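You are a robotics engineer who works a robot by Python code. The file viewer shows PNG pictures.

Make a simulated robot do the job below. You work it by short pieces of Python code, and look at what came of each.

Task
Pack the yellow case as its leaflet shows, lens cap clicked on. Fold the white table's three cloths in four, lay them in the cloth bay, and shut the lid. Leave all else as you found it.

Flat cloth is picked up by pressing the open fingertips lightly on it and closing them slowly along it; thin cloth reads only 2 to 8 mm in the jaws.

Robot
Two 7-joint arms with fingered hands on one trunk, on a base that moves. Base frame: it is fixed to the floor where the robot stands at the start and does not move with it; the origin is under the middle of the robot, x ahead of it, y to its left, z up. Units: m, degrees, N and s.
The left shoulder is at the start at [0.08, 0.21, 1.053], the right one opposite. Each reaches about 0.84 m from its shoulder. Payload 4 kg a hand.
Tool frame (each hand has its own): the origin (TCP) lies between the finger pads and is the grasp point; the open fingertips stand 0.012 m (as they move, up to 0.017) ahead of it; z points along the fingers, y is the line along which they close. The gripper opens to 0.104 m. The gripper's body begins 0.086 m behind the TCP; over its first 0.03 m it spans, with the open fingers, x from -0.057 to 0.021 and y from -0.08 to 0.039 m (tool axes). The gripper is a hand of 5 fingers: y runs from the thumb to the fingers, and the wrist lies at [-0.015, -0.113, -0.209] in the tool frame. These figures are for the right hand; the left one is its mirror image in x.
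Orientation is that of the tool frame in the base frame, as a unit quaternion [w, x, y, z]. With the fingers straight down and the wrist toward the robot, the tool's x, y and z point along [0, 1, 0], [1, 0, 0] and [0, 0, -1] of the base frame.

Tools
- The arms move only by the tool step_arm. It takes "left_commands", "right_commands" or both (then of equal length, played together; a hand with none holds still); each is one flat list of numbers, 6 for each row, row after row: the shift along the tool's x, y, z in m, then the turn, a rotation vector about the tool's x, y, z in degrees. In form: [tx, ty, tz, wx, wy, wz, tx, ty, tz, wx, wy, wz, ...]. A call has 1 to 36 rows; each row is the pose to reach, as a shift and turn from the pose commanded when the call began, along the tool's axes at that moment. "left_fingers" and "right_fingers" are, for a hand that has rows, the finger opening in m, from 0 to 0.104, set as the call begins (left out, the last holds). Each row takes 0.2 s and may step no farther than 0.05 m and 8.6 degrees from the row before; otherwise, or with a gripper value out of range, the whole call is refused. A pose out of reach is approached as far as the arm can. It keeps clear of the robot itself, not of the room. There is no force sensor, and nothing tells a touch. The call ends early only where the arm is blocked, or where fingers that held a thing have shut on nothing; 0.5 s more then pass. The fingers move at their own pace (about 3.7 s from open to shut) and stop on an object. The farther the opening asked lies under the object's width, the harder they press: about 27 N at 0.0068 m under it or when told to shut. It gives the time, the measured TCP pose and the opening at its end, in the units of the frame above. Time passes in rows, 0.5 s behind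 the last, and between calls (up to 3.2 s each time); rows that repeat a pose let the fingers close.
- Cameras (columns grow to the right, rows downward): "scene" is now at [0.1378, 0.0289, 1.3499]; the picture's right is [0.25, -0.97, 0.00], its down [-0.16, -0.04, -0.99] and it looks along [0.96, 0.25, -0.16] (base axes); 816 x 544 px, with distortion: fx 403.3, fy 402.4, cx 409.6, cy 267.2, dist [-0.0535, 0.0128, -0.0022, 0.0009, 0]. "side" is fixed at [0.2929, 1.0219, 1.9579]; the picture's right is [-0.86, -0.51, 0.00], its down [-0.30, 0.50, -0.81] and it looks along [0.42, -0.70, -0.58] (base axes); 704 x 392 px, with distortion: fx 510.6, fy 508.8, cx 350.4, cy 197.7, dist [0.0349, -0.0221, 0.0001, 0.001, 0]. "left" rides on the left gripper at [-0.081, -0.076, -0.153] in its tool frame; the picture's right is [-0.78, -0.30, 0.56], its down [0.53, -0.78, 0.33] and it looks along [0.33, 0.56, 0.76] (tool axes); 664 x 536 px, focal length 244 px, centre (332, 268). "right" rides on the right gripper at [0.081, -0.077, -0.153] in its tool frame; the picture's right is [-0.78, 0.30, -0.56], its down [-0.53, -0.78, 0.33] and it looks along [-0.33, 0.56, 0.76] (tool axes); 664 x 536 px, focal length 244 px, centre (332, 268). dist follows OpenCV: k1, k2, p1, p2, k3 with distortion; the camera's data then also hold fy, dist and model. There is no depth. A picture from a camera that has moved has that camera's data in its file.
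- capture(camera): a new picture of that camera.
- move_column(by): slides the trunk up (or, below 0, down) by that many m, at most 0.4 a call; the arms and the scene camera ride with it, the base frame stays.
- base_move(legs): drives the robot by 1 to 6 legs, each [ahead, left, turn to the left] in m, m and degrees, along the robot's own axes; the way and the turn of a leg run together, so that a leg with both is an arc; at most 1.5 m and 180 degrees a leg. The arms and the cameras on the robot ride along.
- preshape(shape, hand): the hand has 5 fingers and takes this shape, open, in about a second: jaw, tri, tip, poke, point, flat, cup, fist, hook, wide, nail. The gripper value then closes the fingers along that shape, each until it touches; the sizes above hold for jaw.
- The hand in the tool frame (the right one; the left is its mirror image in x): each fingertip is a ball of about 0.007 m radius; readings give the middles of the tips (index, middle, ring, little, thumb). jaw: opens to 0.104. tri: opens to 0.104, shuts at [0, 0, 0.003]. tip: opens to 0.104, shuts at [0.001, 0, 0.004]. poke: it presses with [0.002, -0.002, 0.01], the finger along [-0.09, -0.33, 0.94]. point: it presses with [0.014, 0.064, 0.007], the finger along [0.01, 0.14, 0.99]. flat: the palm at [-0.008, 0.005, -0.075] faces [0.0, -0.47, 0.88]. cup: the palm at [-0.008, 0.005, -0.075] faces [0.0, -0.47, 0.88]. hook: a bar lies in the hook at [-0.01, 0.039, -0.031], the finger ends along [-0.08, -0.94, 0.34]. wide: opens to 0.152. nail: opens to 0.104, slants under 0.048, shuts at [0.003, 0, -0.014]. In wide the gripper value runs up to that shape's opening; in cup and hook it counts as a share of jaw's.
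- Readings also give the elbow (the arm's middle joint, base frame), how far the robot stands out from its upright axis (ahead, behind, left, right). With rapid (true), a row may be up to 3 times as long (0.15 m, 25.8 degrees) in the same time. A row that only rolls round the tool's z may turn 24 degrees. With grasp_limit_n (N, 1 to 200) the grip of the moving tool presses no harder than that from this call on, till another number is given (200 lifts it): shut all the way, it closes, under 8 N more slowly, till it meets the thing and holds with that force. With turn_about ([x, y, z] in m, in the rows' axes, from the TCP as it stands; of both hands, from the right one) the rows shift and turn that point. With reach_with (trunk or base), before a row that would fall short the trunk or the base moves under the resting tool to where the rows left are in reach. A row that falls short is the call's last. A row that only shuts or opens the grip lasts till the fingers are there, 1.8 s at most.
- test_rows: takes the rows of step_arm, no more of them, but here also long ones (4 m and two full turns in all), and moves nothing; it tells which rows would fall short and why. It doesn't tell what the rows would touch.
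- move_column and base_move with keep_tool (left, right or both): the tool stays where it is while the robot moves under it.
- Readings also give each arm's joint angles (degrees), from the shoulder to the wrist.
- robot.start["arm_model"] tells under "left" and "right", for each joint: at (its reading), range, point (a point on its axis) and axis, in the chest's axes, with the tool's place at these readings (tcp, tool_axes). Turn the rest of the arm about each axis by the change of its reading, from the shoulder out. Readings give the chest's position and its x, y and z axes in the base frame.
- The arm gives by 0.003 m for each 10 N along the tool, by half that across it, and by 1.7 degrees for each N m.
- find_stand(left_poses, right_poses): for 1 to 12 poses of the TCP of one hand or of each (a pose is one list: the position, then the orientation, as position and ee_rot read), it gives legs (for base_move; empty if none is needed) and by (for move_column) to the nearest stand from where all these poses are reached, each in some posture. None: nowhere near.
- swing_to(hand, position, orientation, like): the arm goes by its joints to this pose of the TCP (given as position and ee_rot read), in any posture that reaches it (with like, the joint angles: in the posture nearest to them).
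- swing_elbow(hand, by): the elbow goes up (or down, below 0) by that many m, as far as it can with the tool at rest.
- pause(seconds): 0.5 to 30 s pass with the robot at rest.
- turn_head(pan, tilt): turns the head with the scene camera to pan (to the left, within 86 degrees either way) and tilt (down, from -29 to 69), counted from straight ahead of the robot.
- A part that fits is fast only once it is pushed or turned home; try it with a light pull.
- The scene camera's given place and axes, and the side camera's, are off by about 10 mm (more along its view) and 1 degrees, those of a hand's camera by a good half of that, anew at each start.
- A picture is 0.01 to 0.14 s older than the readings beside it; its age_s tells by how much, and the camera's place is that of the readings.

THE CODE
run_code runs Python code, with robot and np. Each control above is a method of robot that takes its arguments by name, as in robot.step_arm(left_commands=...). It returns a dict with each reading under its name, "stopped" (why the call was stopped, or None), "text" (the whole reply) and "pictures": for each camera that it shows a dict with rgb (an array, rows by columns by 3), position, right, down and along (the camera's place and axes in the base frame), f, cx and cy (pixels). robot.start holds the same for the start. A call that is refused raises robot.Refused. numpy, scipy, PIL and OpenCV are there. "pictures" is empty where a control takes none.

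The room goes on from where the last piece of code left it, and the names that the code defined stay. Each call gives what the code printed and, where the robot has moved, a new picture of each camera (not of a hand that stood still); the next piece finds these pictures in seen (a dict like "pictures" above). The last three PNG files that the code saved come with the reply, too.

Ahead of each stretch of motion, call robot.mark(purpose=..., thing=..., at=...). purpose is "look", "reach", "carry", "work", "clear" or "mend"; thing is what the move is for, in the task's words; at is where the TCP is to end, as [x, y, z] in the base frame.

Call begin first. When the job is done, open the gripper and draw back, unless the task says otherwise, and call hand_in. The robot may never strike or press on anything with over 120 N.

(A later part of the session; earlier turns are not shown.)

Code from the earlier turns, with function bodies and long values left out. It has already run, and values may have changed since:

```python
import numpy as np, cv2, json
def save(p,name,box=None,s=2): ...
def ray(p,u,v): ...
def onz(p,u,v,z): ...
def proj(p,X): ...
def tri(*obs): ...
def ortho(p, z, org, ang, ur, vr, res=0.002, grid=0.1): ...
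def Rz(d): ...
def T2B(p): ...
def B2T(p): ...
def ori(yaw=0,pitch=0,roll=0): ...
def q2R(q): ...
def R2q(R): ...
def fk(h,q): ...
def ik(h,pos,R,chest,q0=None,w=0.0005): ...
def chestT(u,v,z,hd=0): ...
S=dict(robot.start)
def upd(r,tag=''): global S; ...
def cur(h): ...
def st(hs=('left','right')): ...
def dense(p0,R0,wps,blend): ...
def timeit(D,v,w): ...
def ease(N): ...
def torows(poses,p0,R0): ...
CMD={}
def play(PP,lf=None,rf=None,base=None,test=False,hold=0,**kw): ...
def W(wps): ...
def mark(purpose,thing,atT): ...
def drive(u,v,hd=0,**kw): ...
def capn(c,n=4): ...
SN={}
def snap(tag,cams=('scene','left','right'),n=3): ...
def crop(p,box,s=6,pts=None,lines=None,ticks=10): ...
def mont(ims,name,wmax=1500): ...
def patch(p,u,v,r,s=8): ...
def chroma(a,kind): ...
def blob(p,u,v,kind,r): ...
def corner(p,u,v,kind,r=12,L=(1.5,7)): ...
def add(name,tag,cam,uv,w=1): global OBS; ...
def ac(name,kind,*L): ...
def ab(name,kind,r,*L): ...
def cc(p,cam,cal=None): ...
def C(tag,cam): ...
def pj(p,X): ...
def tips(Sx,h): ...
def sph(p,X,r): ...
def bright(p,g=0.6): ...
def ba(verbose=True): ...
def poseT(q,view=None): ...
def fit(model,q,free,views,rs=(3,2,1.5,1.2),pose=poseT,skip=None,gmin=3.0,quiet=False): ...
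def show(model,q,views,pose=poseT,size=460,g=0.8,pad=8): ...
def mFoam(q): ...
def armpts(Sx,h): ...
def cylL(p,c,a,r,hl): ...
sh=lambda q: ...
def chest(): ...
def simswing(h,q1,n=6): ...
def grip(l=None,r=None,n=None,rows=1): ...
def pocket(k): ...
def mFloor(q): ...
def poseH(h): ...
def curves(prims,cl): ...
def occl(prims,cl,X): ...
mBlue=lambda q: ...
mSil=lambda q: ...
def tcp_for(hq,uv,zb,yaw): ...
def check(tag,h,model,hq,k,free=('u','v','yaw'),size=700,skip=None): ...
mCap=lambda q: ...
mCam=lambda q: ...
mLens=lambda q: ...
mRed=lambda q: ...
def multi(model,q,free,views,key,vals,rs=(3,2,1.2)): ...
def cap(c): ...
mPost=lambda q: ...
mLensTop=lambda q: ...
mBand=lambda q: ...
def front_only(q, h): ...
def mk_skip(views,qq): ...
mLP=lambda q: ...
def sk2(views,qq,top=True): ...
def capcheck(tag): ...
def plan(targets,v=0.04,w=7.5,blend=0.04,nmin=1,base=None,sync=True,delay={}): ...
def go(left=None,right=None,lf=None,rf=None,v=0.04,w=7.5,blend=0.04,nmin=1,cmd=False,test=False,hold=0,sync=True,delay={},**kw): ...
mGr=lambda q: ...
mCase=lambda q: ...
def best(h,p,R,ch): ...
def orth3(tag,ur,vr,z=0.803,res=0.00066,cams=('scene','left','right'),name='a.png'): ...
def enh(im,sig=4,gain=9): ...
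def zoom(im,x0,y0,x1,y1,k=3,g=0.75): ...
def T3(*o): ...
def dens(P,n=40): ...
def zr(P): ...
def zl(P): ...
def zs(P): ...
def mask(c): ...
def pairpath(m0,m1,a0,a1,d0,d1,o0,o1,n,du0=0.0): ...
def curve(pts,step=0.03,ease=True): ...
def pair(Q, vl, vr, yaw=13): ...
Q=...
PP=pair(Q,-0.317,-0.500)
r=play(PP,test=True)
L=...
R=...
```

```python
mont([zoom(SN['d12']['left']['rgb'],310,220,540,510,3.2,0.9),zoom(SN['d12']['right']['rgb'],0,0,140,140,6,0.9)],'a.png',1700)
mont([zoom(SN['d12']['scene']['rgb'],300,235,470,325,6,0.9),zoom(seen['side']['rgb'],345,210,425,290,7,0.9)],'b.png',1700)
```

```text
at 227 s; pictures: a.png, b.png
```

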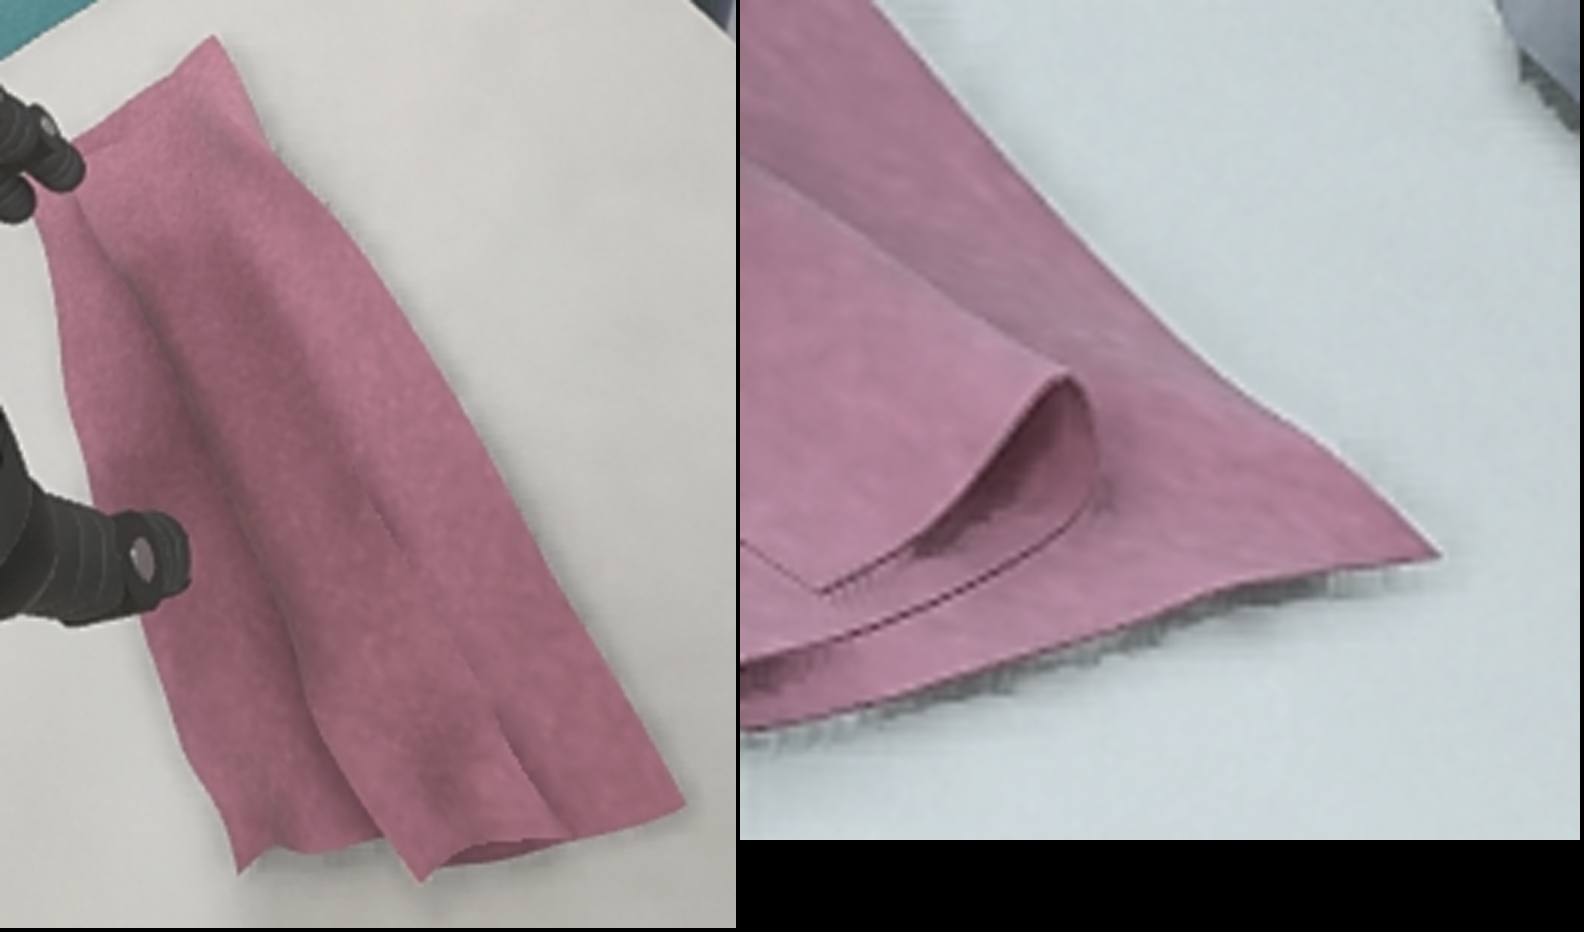

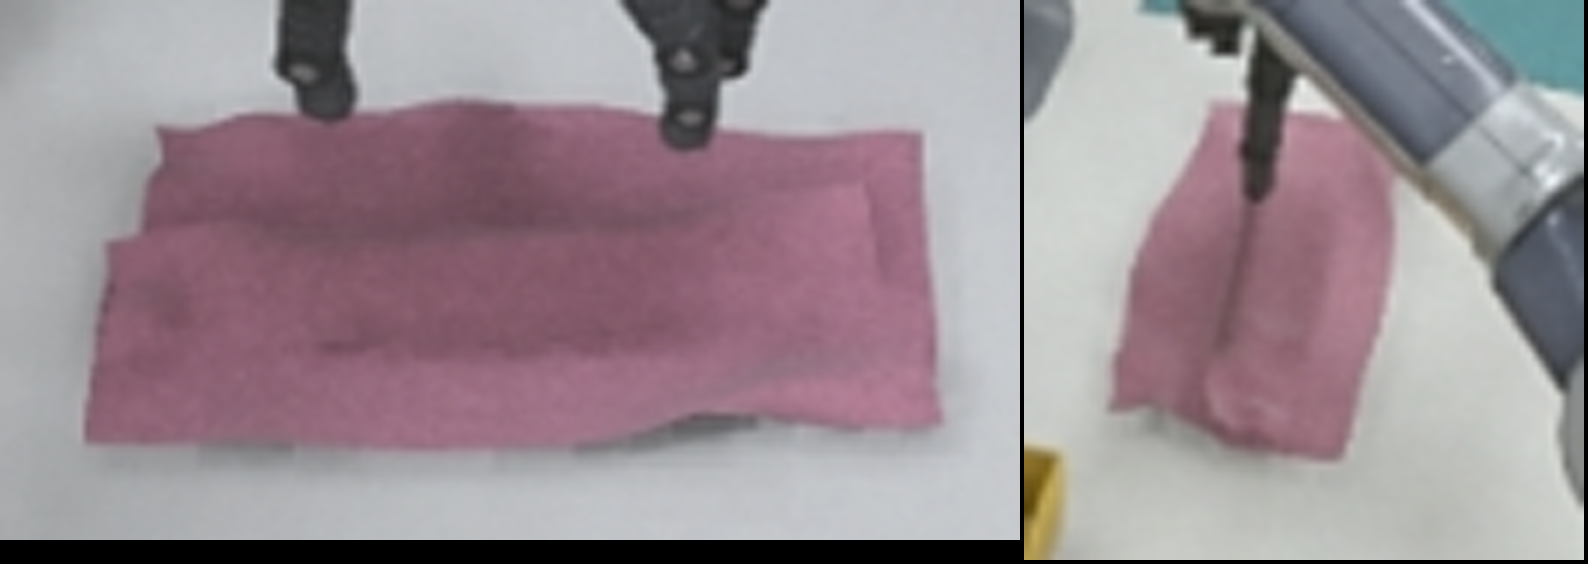

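```python
cl,cr,cs=C('d12','left'),C('d12','right'),C('d12','scene')
print('apexL',T3((cl,441.2,495.2),(cs,317.4,275)))
print('foldL',T3((cl,310+685/3.2-.35,220+804/3.2-.35),(cs,300+86/6-.4,235+441/6-.4)))
print('FL',T3((cl,310+239/3.2-.35,220+874/3.2-.35),(cs,300+158/6-.4,235+127/6-.4)))
print('apexR',T3((cr,(1070-740)/6-.4,375/6-.4),(cs,300+864/6-.4,235+183/6-.4)))
print('flapR',T3((cr,(820-740)/6-.4,593/6-.4),(cs,300+882/6-.4,235+290/6-.4)))
print('FR',T3((cr,(1440-740)/6-.4,555/6-.4),(cs,300+920/6-.4,235+133/6-.4)))
print('foldR',T3((cl,310+213/3.2-.35,220+36/3.2-.35),(cs,300+942/6-.4,235+424/6-.4)))
for z in (0.805,0.81,0.815): print(z,B2T(onz(cl,310+570/3.2,220+837/3.2,z)),B2T(onz(cl,310+402/3.2,220+550/3.2,z)),B2T(onz(cs,300+330/6,235+350/6,z)),B2T(onz(cr,13,98.4,z)))
print(S['left_fingertips'])
```

```text
apexL (array([ 0.7901, -0.2912,  0.8168]), [0.0007, 0.0007])
foldL (array([ 0.7317, -0.2901,  0.8016]), [0.0005, 0.0005])
FL (array([ 0.8467, -0.2966,  0.7963]), [0.0007, 0.0007])
apexR (array([ 0.813 , -0.5169,  0.8189]), [0.0008, 0.0008])
flapR (array([ 0.7778, -0.5224,  0.8055]), [0.0041, 0.0041])
FR (array([ 0.8436, -0.5374,  0.8018]), [0.0006, 0.0006])
foldR (array([ 0.7381, -0.5375,  0.8048]), [0.0005, 0.0005])
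0.805 [ 0.7568 -0.2893  0.805 ] [ 0.7621 -0.3525  0.805 ] [ 0.76   -0.3599  0.805 ] [ 0.7736 -0.5245  0.805 ]
0.81 [ 0.7557 -0.2904  0.81  ] [ 0.7609 -0.3524  0.81  ] [ 0.7571 -0.3607  0.81  ] [ 0.7714 -0.529   0.81  ]
0.815 [ 0.7547 -0.2914  0.815 ] [ 0.7598 -0.3522  0.815 ] [ 0.7541 -0.3614  0.815 ] [ 0.7692 -0.5336  0.815 ]
[[-0.009, 0.0475, 0.0035], [0.0079, 0.0462, 0.0035], [0.0249, -0.0076, -0.0567], [0.0361, -0.0074, -0.0612], [0.0002, -0.0486, 0.0032]]
at 227 s; pictures: none, as the robot has not moved
```

```python
mark('mend','pink cloth',(0.848,-0.408,0.82))
R9=ori(-90,0)
go(left=[((0.762,-0.408,0.835),R9),((0.764,-0.408,0.8172),R9,0.012),((0.85,-0.408,0.8172),R9,0.012),((0.856,-0.409,0.835),R9,0.015),((0.80,-0.414,0.875),R9)],v=0.035,blend=0.006)
st(('left',)); snap('d13',['scene','left','right'])
orth3('d13',(0.64,0.95),(-0.58,-0.24),z=0.805,res=0.00066,name='a.png')
```

```text
t 230.1 base T [ 0.2952 -0.4448] 0.3 chest z 1.2022 head [-0.1, 56.0]
left [ 0.8003 -0.4137  0.8747] y [ 0.002 -1.    -0.001] z [ 0.004  0.001 -1.   ] gap 0.0789 tri q [21.5, 49.0, -53.7, 73.7, 69.9, -83.7, -56.7] elb [ 0.573 -0.141  0.997]
at 230 s; pictures: scene, left, side, a.png
```

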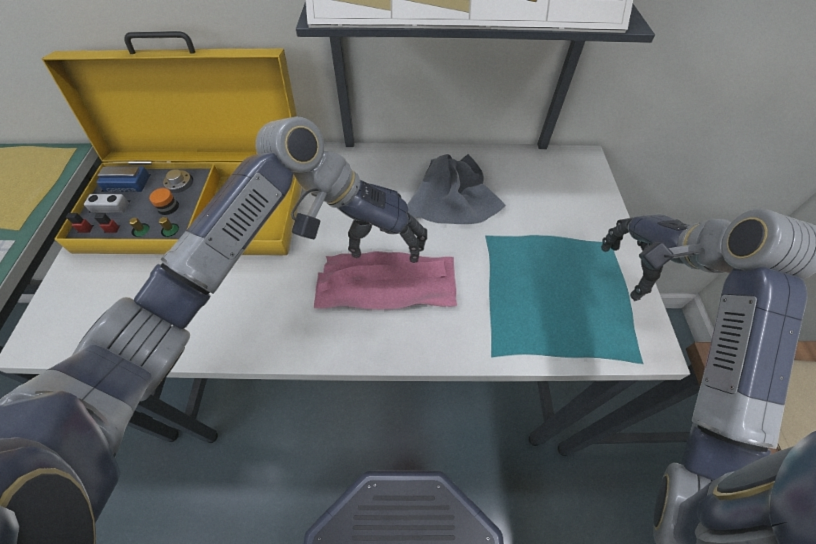

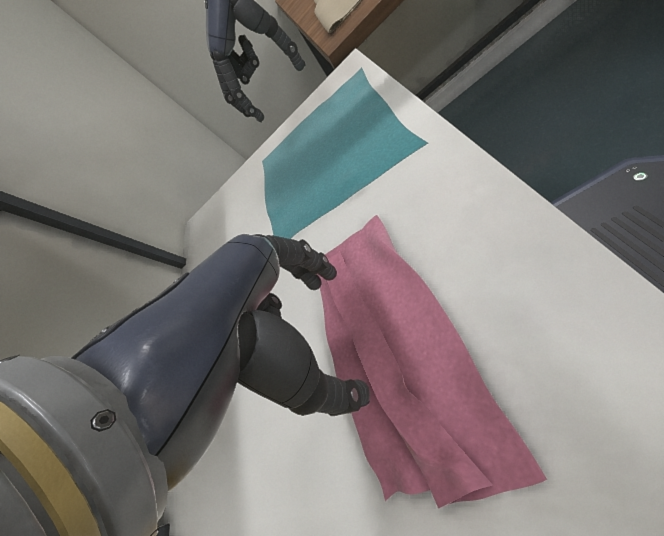

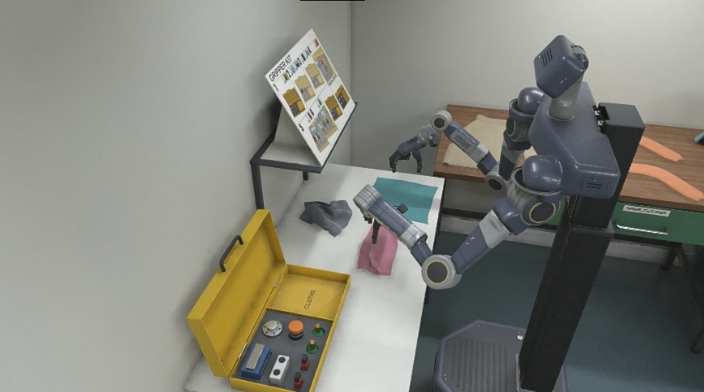

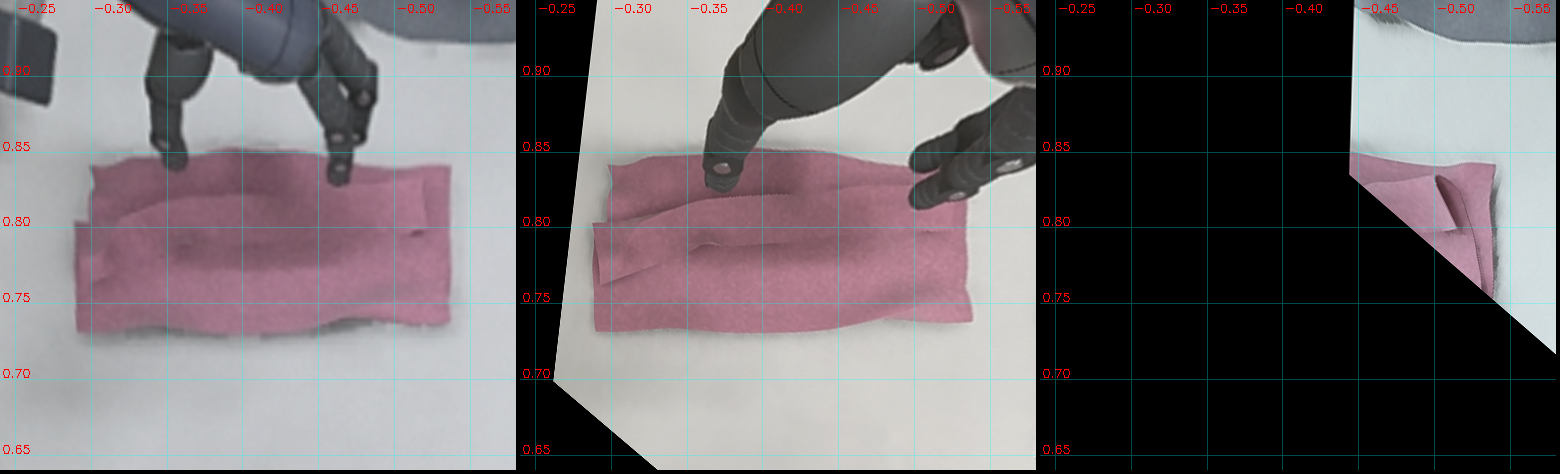

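```python
mark('mend','pink cloth',(0.764,-0.32,0.812))
RL=ori(-16); RR=ori(16)
go(left=[((0.765,-0.33,0.865),ori(-30)),((0.763,-0.319,0.835),RL)],right=[((0.78,-0.53,0.87),RR),((0.783,-0.492,0.835),RR)],lf=0.022,rf=0.026,v=0.04,blend=0.02)
go(left=[((0.763,-0.319,0.812),RL,0.01)],right=[((0.783,-0.492,0.812),RR,0.01)],blend=0.005)
st(); snap('d14',['scene','left','right'])
orth3('d14',(0.68,0.90),(-0.58,-0.24),z=0.805,res=0.00066,name='a.png')
```

```text
right off target by [ 0.0014  0.     -0.0013]
t 235.1 base T [ 0.2952 -0.4448] 0.3 chest z 1.2024 head [-0.1, 56.0]
left [ 0.763  -0.3188  0.8131] y [ 0.961 -0.276  0.007] z [ 0.006 -0.003 -1.   ] gap 0.0222 tri q [45.7, 9.1, -58.5, 104.7, 9.1, -71.8, -1.2] elb [ 0.389 -0.198  0.905]
right [ 0.7835 -0.492   0.8134] y [0.96  0.278 0.005] z [ 0.004  0.004 -1.   ] gap 0.0252 tri q [27.5, 21.0, -61.1, 97.0, 5.5, -71.6, 22.0] elb [ 0.458 -0.718  0.919]
at 235 s; pictures: scene, right, left, side, a.png
```

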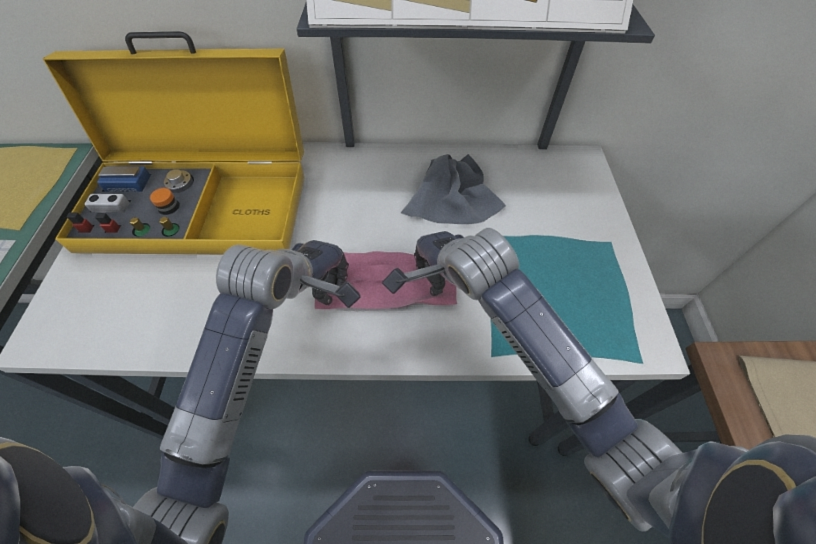

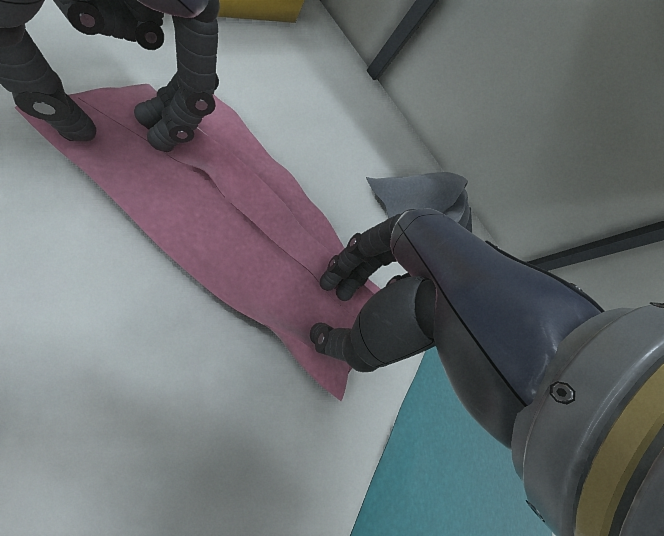

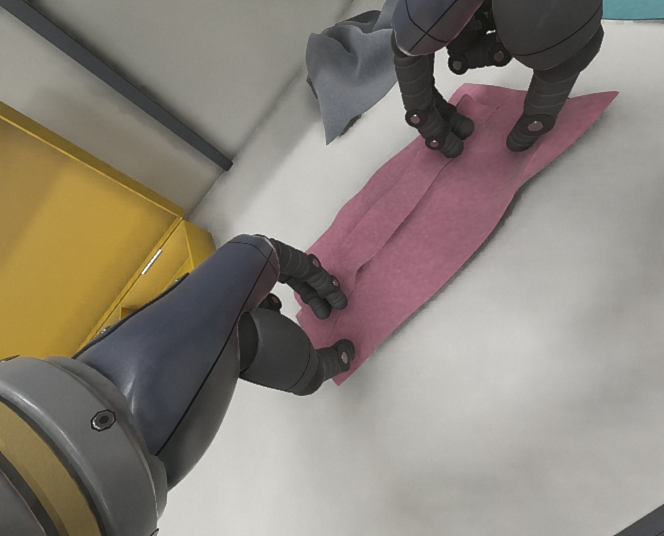

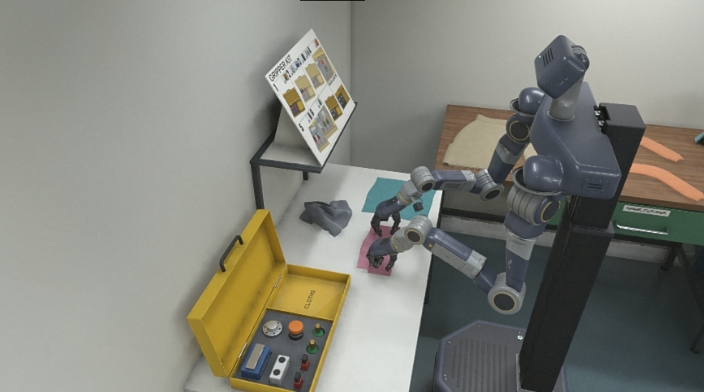

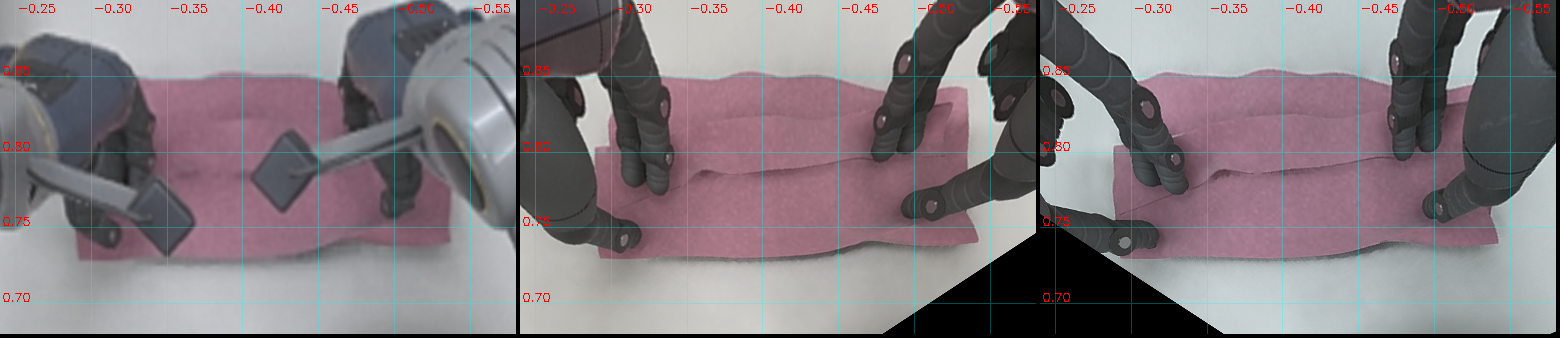

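```python
def spread(th,g0,g1,y0,y1,n,N,z=0.812,dv=0):
    out=[]
    for k in range(1,N+1):
        s=min(1,k/n); g=g0+(g1-g0)*s; y=y0+(y1-y0)*s
        d=np.array([np.cos(np.radians(y)),np.sin(np.radians(y))])
        p=np.array(th)+d*(g/2+0.008)+[0,dv*s]
        out.append((T2B((p[0],p[1],z)),ori(y)))
    return out
thL=np.array([0.763,-0.319])-0.019*np.array([np.cos(np.radians(-16)),np.sin(np.radians(-16))])
thR=np.array([0.783,-0.492])-0.0208*np.array([np.cos(np.radians(16)),np.sin(np.radians(16))])
PP={'left':spread(thL,0.022,0.09,-16,-11,12,13,dv=0.003),'right':spread(thR,0.0255,0.08,16,11,10,13,dv=-0.003)}
play(PP,lf=0.09,rf=0.08,base={h:CMD[h] for h in PP})
st(); snap('d15',['scene','left','right'])
orth3('d15',(0.68,0.90),(-0.58,-0.24),z=0.805,res=0.00066,name='a.png')
```

```text
t 238.3 base T [ 0.2952 -0.4449] 0.3 chest z 1.2025 head [-0.1, 56.0]
left [ 0.7964 -0.3204  0.8132] y [ 0.981 -0.193  0.006] z [ 0.005 -0.001 -1.   ] gap 0.0894 tri q [38.2, 17.5, -57.0, 98.5, 8.4, -70.9, 10.9] elb [ 0.428 -0.174  0.913]
right [ 0.8099 -0.4912  0.8131] y [0.98  0.199 0.002] z [ 0.     0.008 -1.   ] gap 0.0801 tri q [22.9, 26.6, -59.5, 91.5, 5.9, -71.6, 29.6] elb [ 0.487 -0.72   0.93 ]
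at 238 s; pictures: scene, right, left, side, a.png
```

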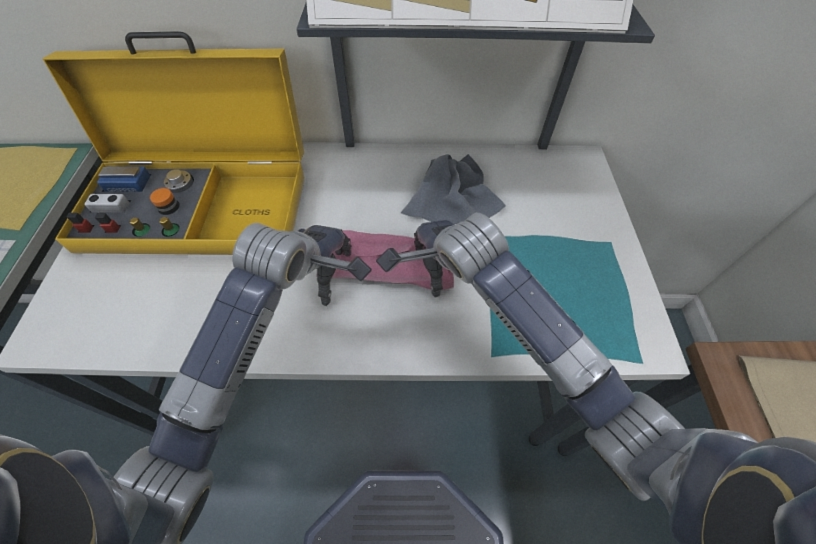

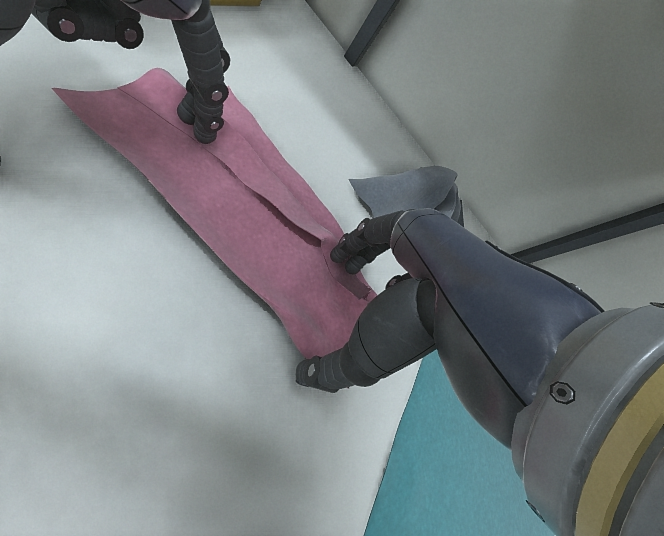

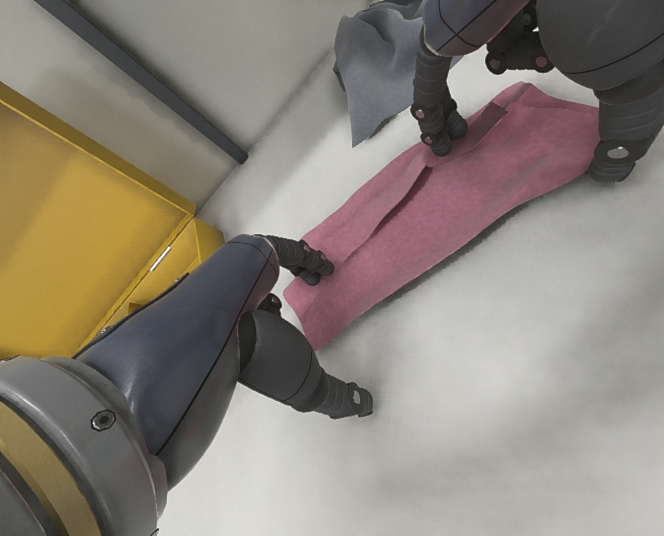

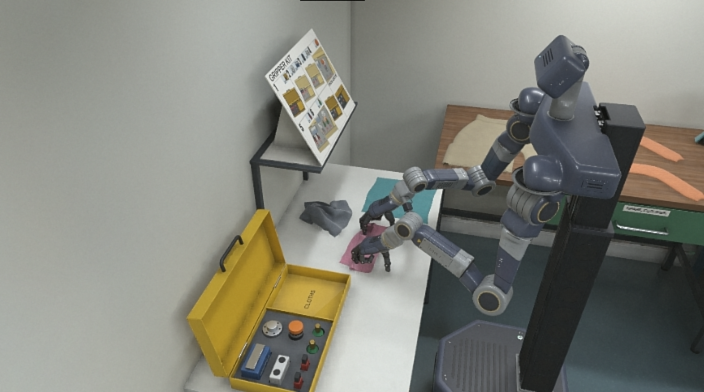

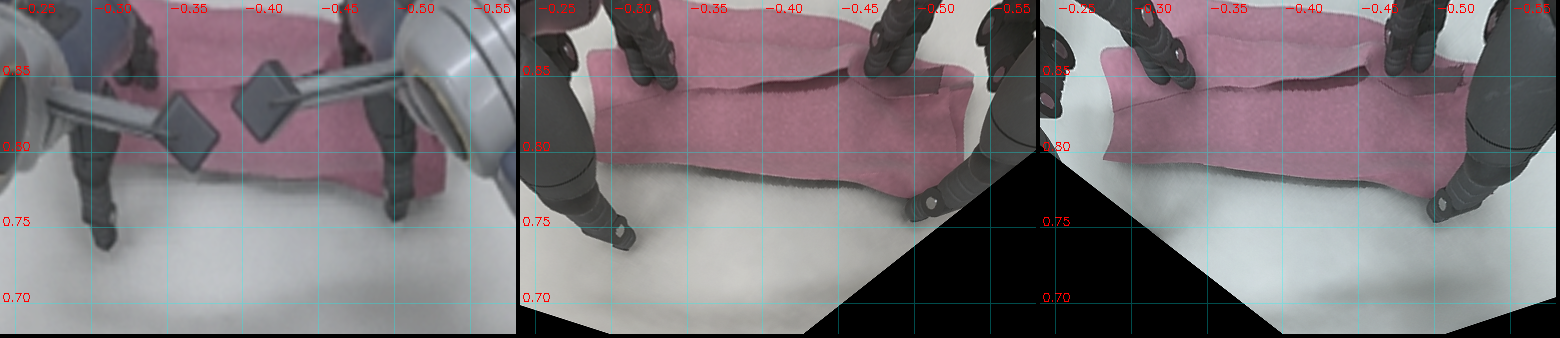

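```python
mont([zoom(SN['d15']['left']['rgb'],340,60,620,270,3.2,0.9),zoom(SN['d15']['right']['rgb'],220,170,400,370,3.8,0.9)],'a.png',1700)
mont([zoom(SN['d15']['right']['rgb'],40,50,280,210,4,0.9),zoom(SN['d15']['left']['rgb'],270,210,400,360,4.5,0.9)],'b.png',1700)
print(S['left_fingertips'],S['right_fingertips'])
```

```text
[[-0.0083, 0.0532, 0.0039], [0.0089, 0.0524, 0.0028], [0.0249, -0.0076, -0.0567], [0.0357, -0.0075, -0.0612], [-0.0006, -0.0532, 0.0027]] [[0.0095, 0.0483, 0.004], [-0.0088, 0.0469, 0.0035], [-0.0249, -0.0062, -0.0549], [-0.0358, -0.0077, -0.0626], [-0.0004, -0.0487, 0.0026]]
at 238 s; pictures: a.png, b.png
```

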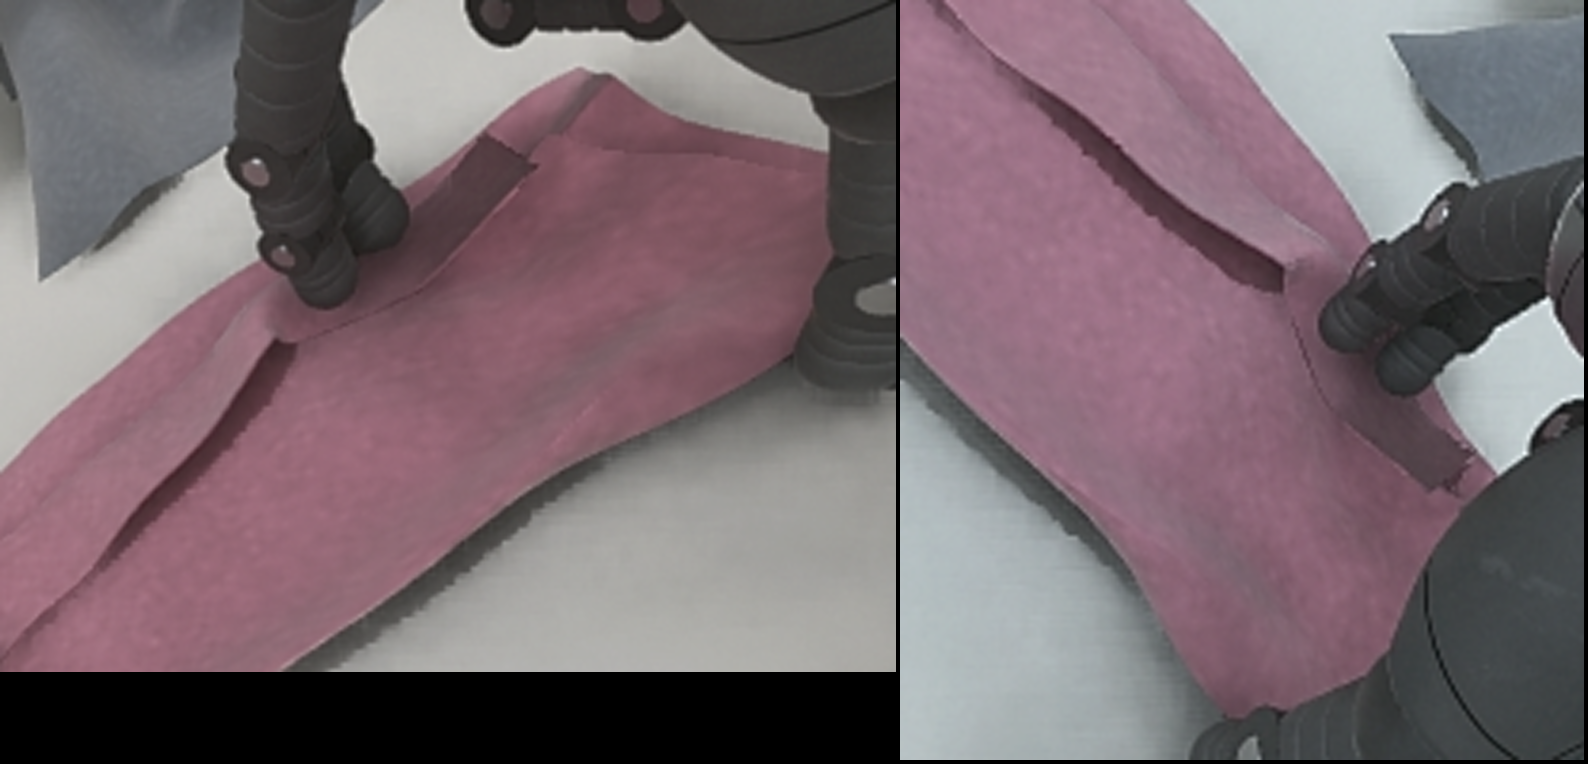

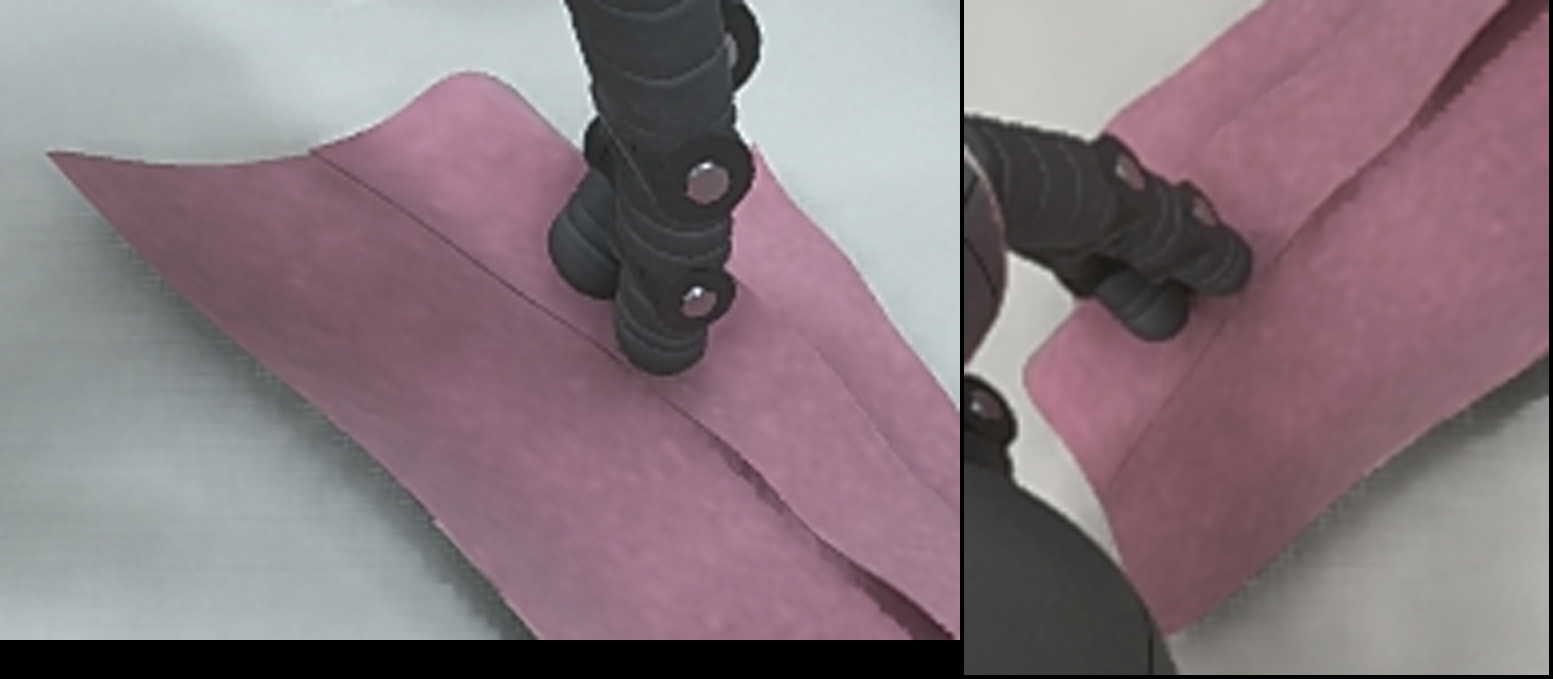

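```python
mark('mend','pink cloth',(0.827,-0.318,0.835))
go(left=[((0.797,-0.32,0.822),ori(-11),0.01),((0.826,-0.314,0.836),ori(-14,3))],right=[((0.816,-0.491,0.822),ori(11),0.01),((0.835,-0.50,0.85),ori(14,3))],lf=0.024,v=0.008,blend=0.005,cmd=True)
st(); snap('d16',['scene','left','right'])
orth3('d16',(0.72,0.96),(-0.58,-0.24),z=0.805,res=0.00066,name='a.png')
```

```text
t 240.3 base T [ 0.2952 -0.4448] 0.3 chest z 1.2023 head [-0.1, 56.0]
left [ 0.8258 -0.3136  0.8361] y [ 0.968 -0.245  0.052] z [ 0.049 -0.018 -0.999] gap 0.0222 tri q [37.9, 24.1, -56.2, 96.4, 15.4, -69.3, 8.6] elb [ 0.454 -0.154  0.924]
right [ 0.8347 -0.5003  0.8494] y [0.969 0.243 0.049] z [ 0.047  0.014 -0.999] gap 0.0792 tri q [23.2, 31.4, -57.0, 92.6, 11.0, -72.3, 25.1] elb [ 0.507 -0.729  0.941]
at 240 s; pictures: scene, right, left, side, a.png
```

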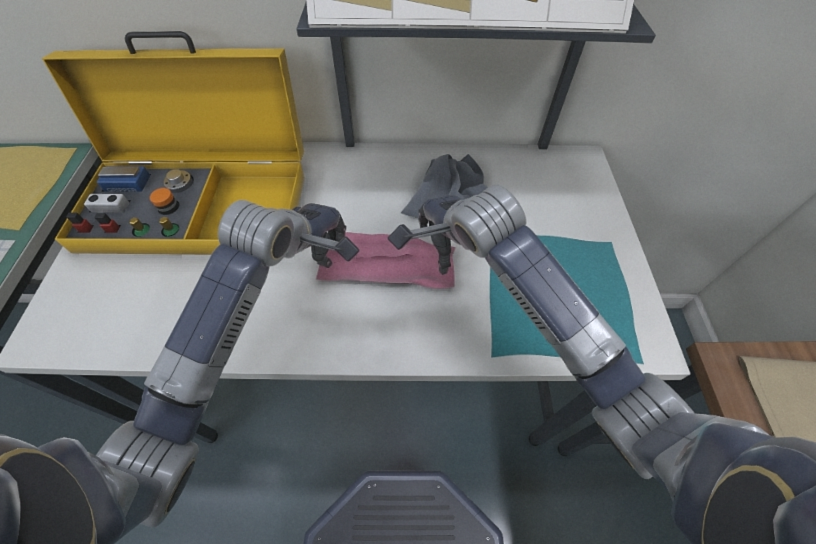

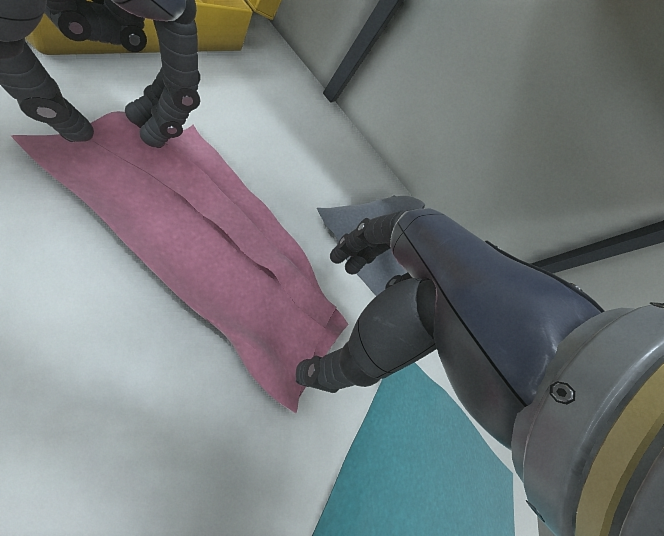

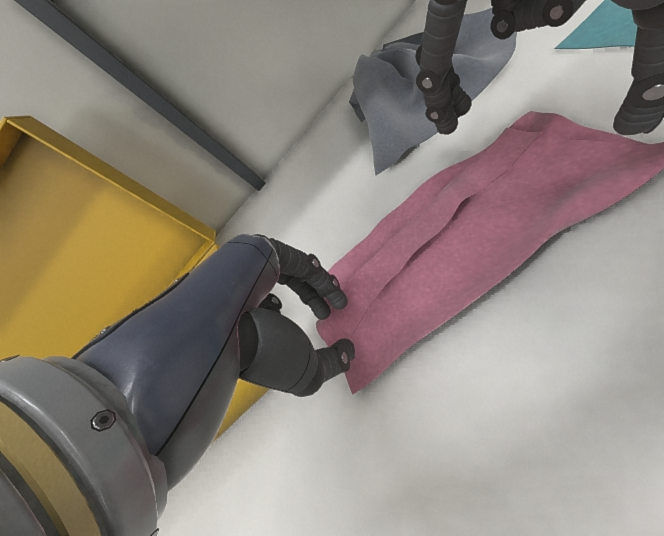

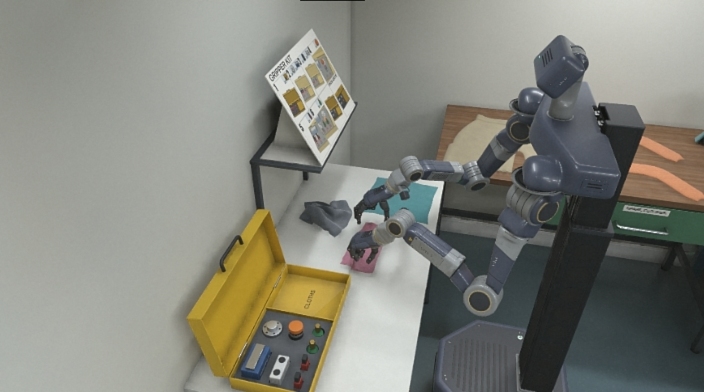

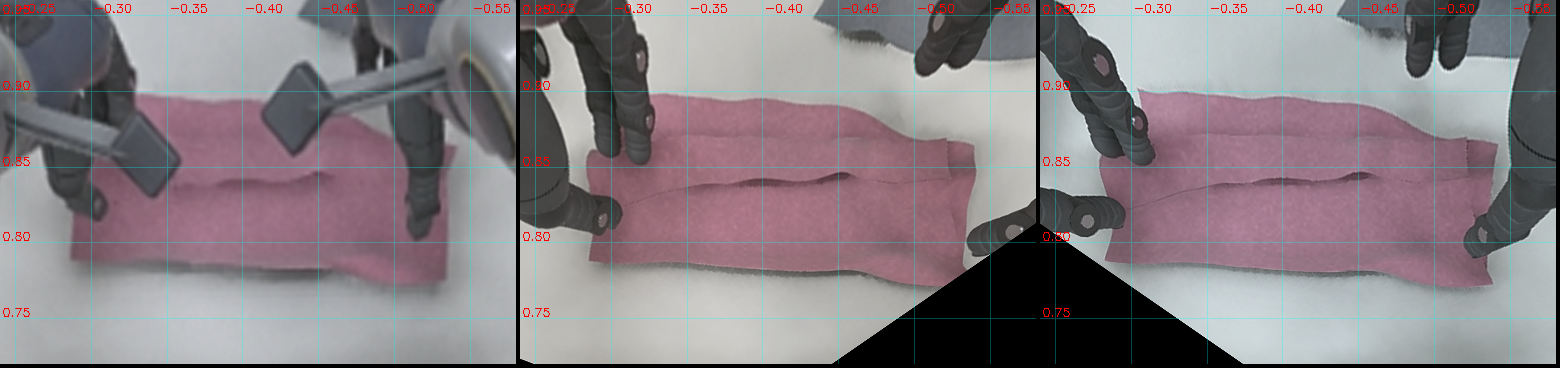

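```python
mark('mend','pink cloth',(0.891,-0.35,0.811))
R9=ori(-90,0.7)
go(left=[((0.85,-0.325,0.86),ori(-40,2)),((0.891,-0.350,0.835),R9)],right=[((0.81,-0.54,0.90),ori(12,5,10)),((0.76,-0.60,0.97),ori(10,10,45))],lf=0.06,v=0.035,blend=0.02)
go(left=[((0.891,-0.350,0.8105),R9,0.012)],blend=0.005)
st(); snap('d17',['scene','left','right'])
orth3('d17',(0.76,0.96),(-0.50,-0.24),z=0.804,res=0.0005,name='a.png')
```

```text
left off target by [0.0004 0.0011 0.0015]
t 244.2 base T [ 0.2952 -0.4448] 0.3 chest z 1.2025 head [-0.1, 56.0]
left [ 0.8914 -0.3489  0.812 ] y [ 0.006 -1.     0.006] z [ 0.001 -0.006 -1.   ] gap 0.0585 tri q [14.4, 58.6, -49.6, 36.1, 78.1, -78.1, -83.7] elb [ 0.612 -0.159  1.035]
right [ 0.76   -0.6003  0.9697] y [0.969 0.173 0.178] z [-0.001  0.721 -0.693] gap 0.0792 tri q [56.0, 17.9, -36.9, 107.5, 65.8, -83.3, 1.3] elb [ 0.411 -0.727  0.912]
at 244 s; pictures: scene, right, left, side, a.png
```

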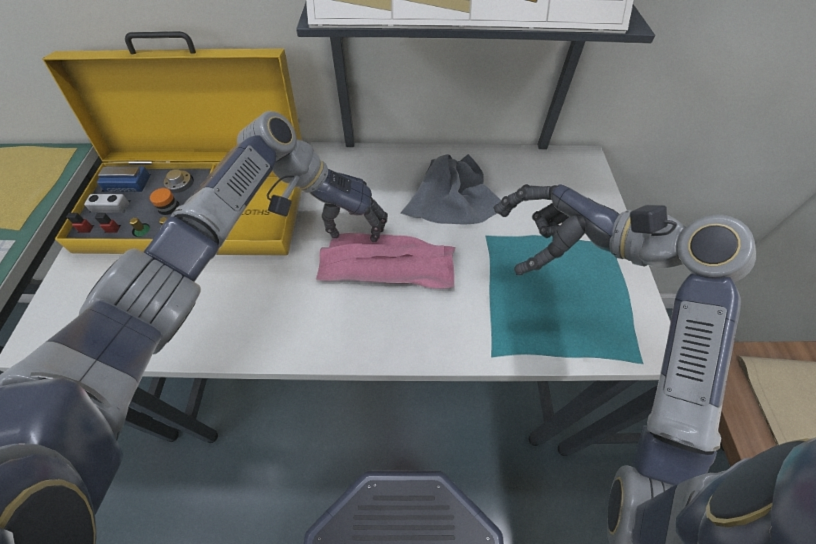

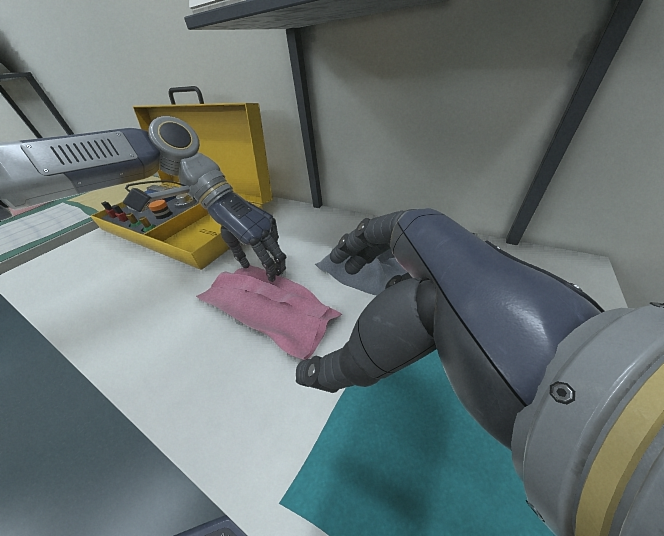

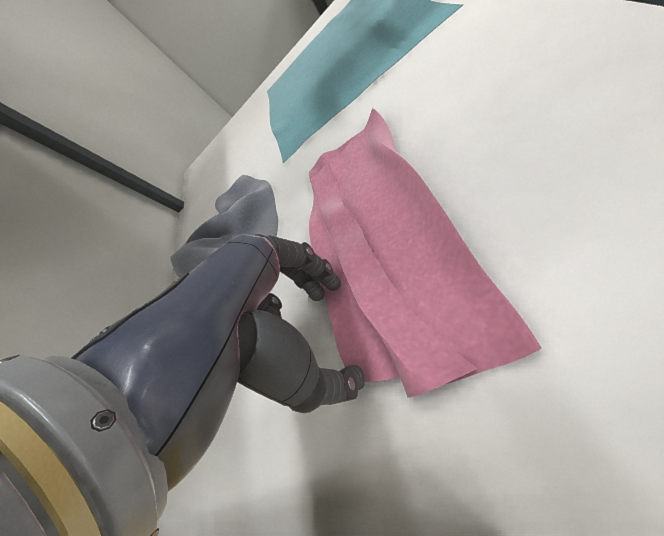

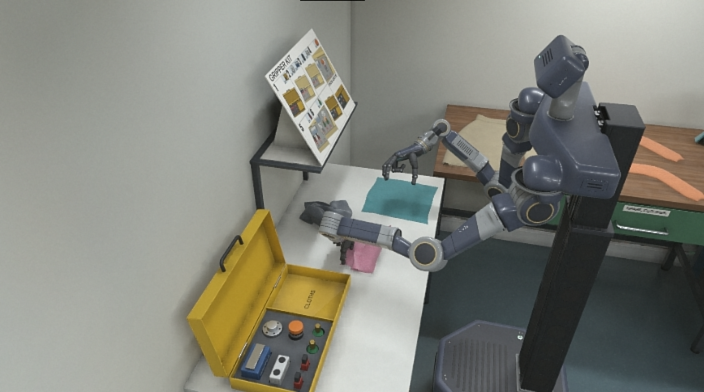

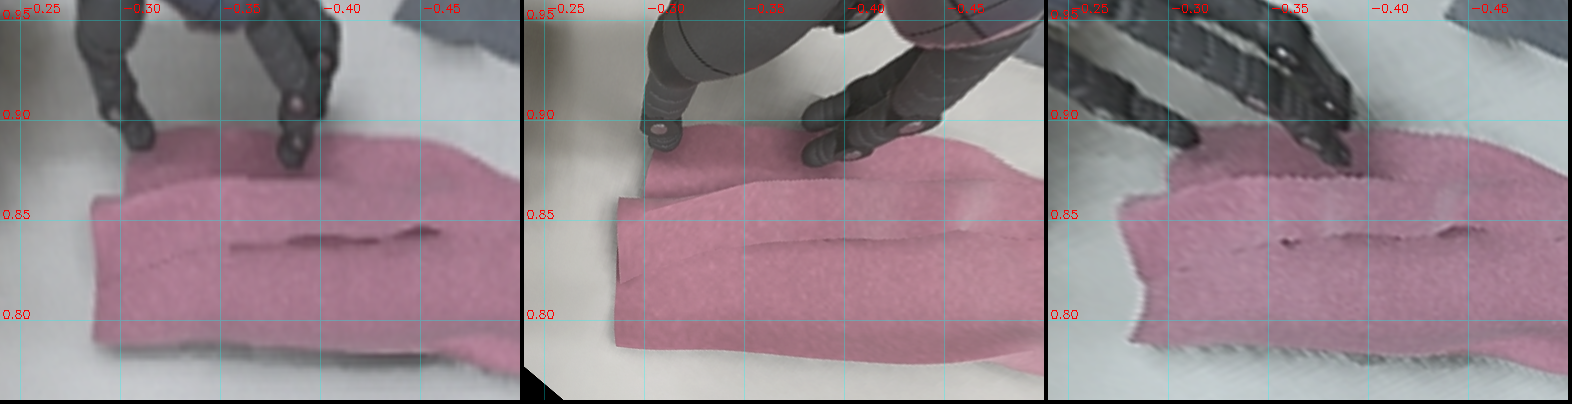

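```python
grip(l=0,n=15,rows=2)
snap('d18',['scene','left','right'])
mont([zoom(SN['d18']['left']['rgb'],250,180,520,420,3.2,0.9),zoom(SN['d18']['scene']['rgb'],300,200,470,310,5,0.9)],'a.png',1750)
```

```text
left gap 0.0 [[-0.0068, 0.0032, 0.0033], [0.0079, -0.0018, 0.0039], [0.0008, -0.0096, 0.0044]] [ 0.8919 -0.3491  0.8131]
at 248 s; pictures: scene, left, side, a.png
```

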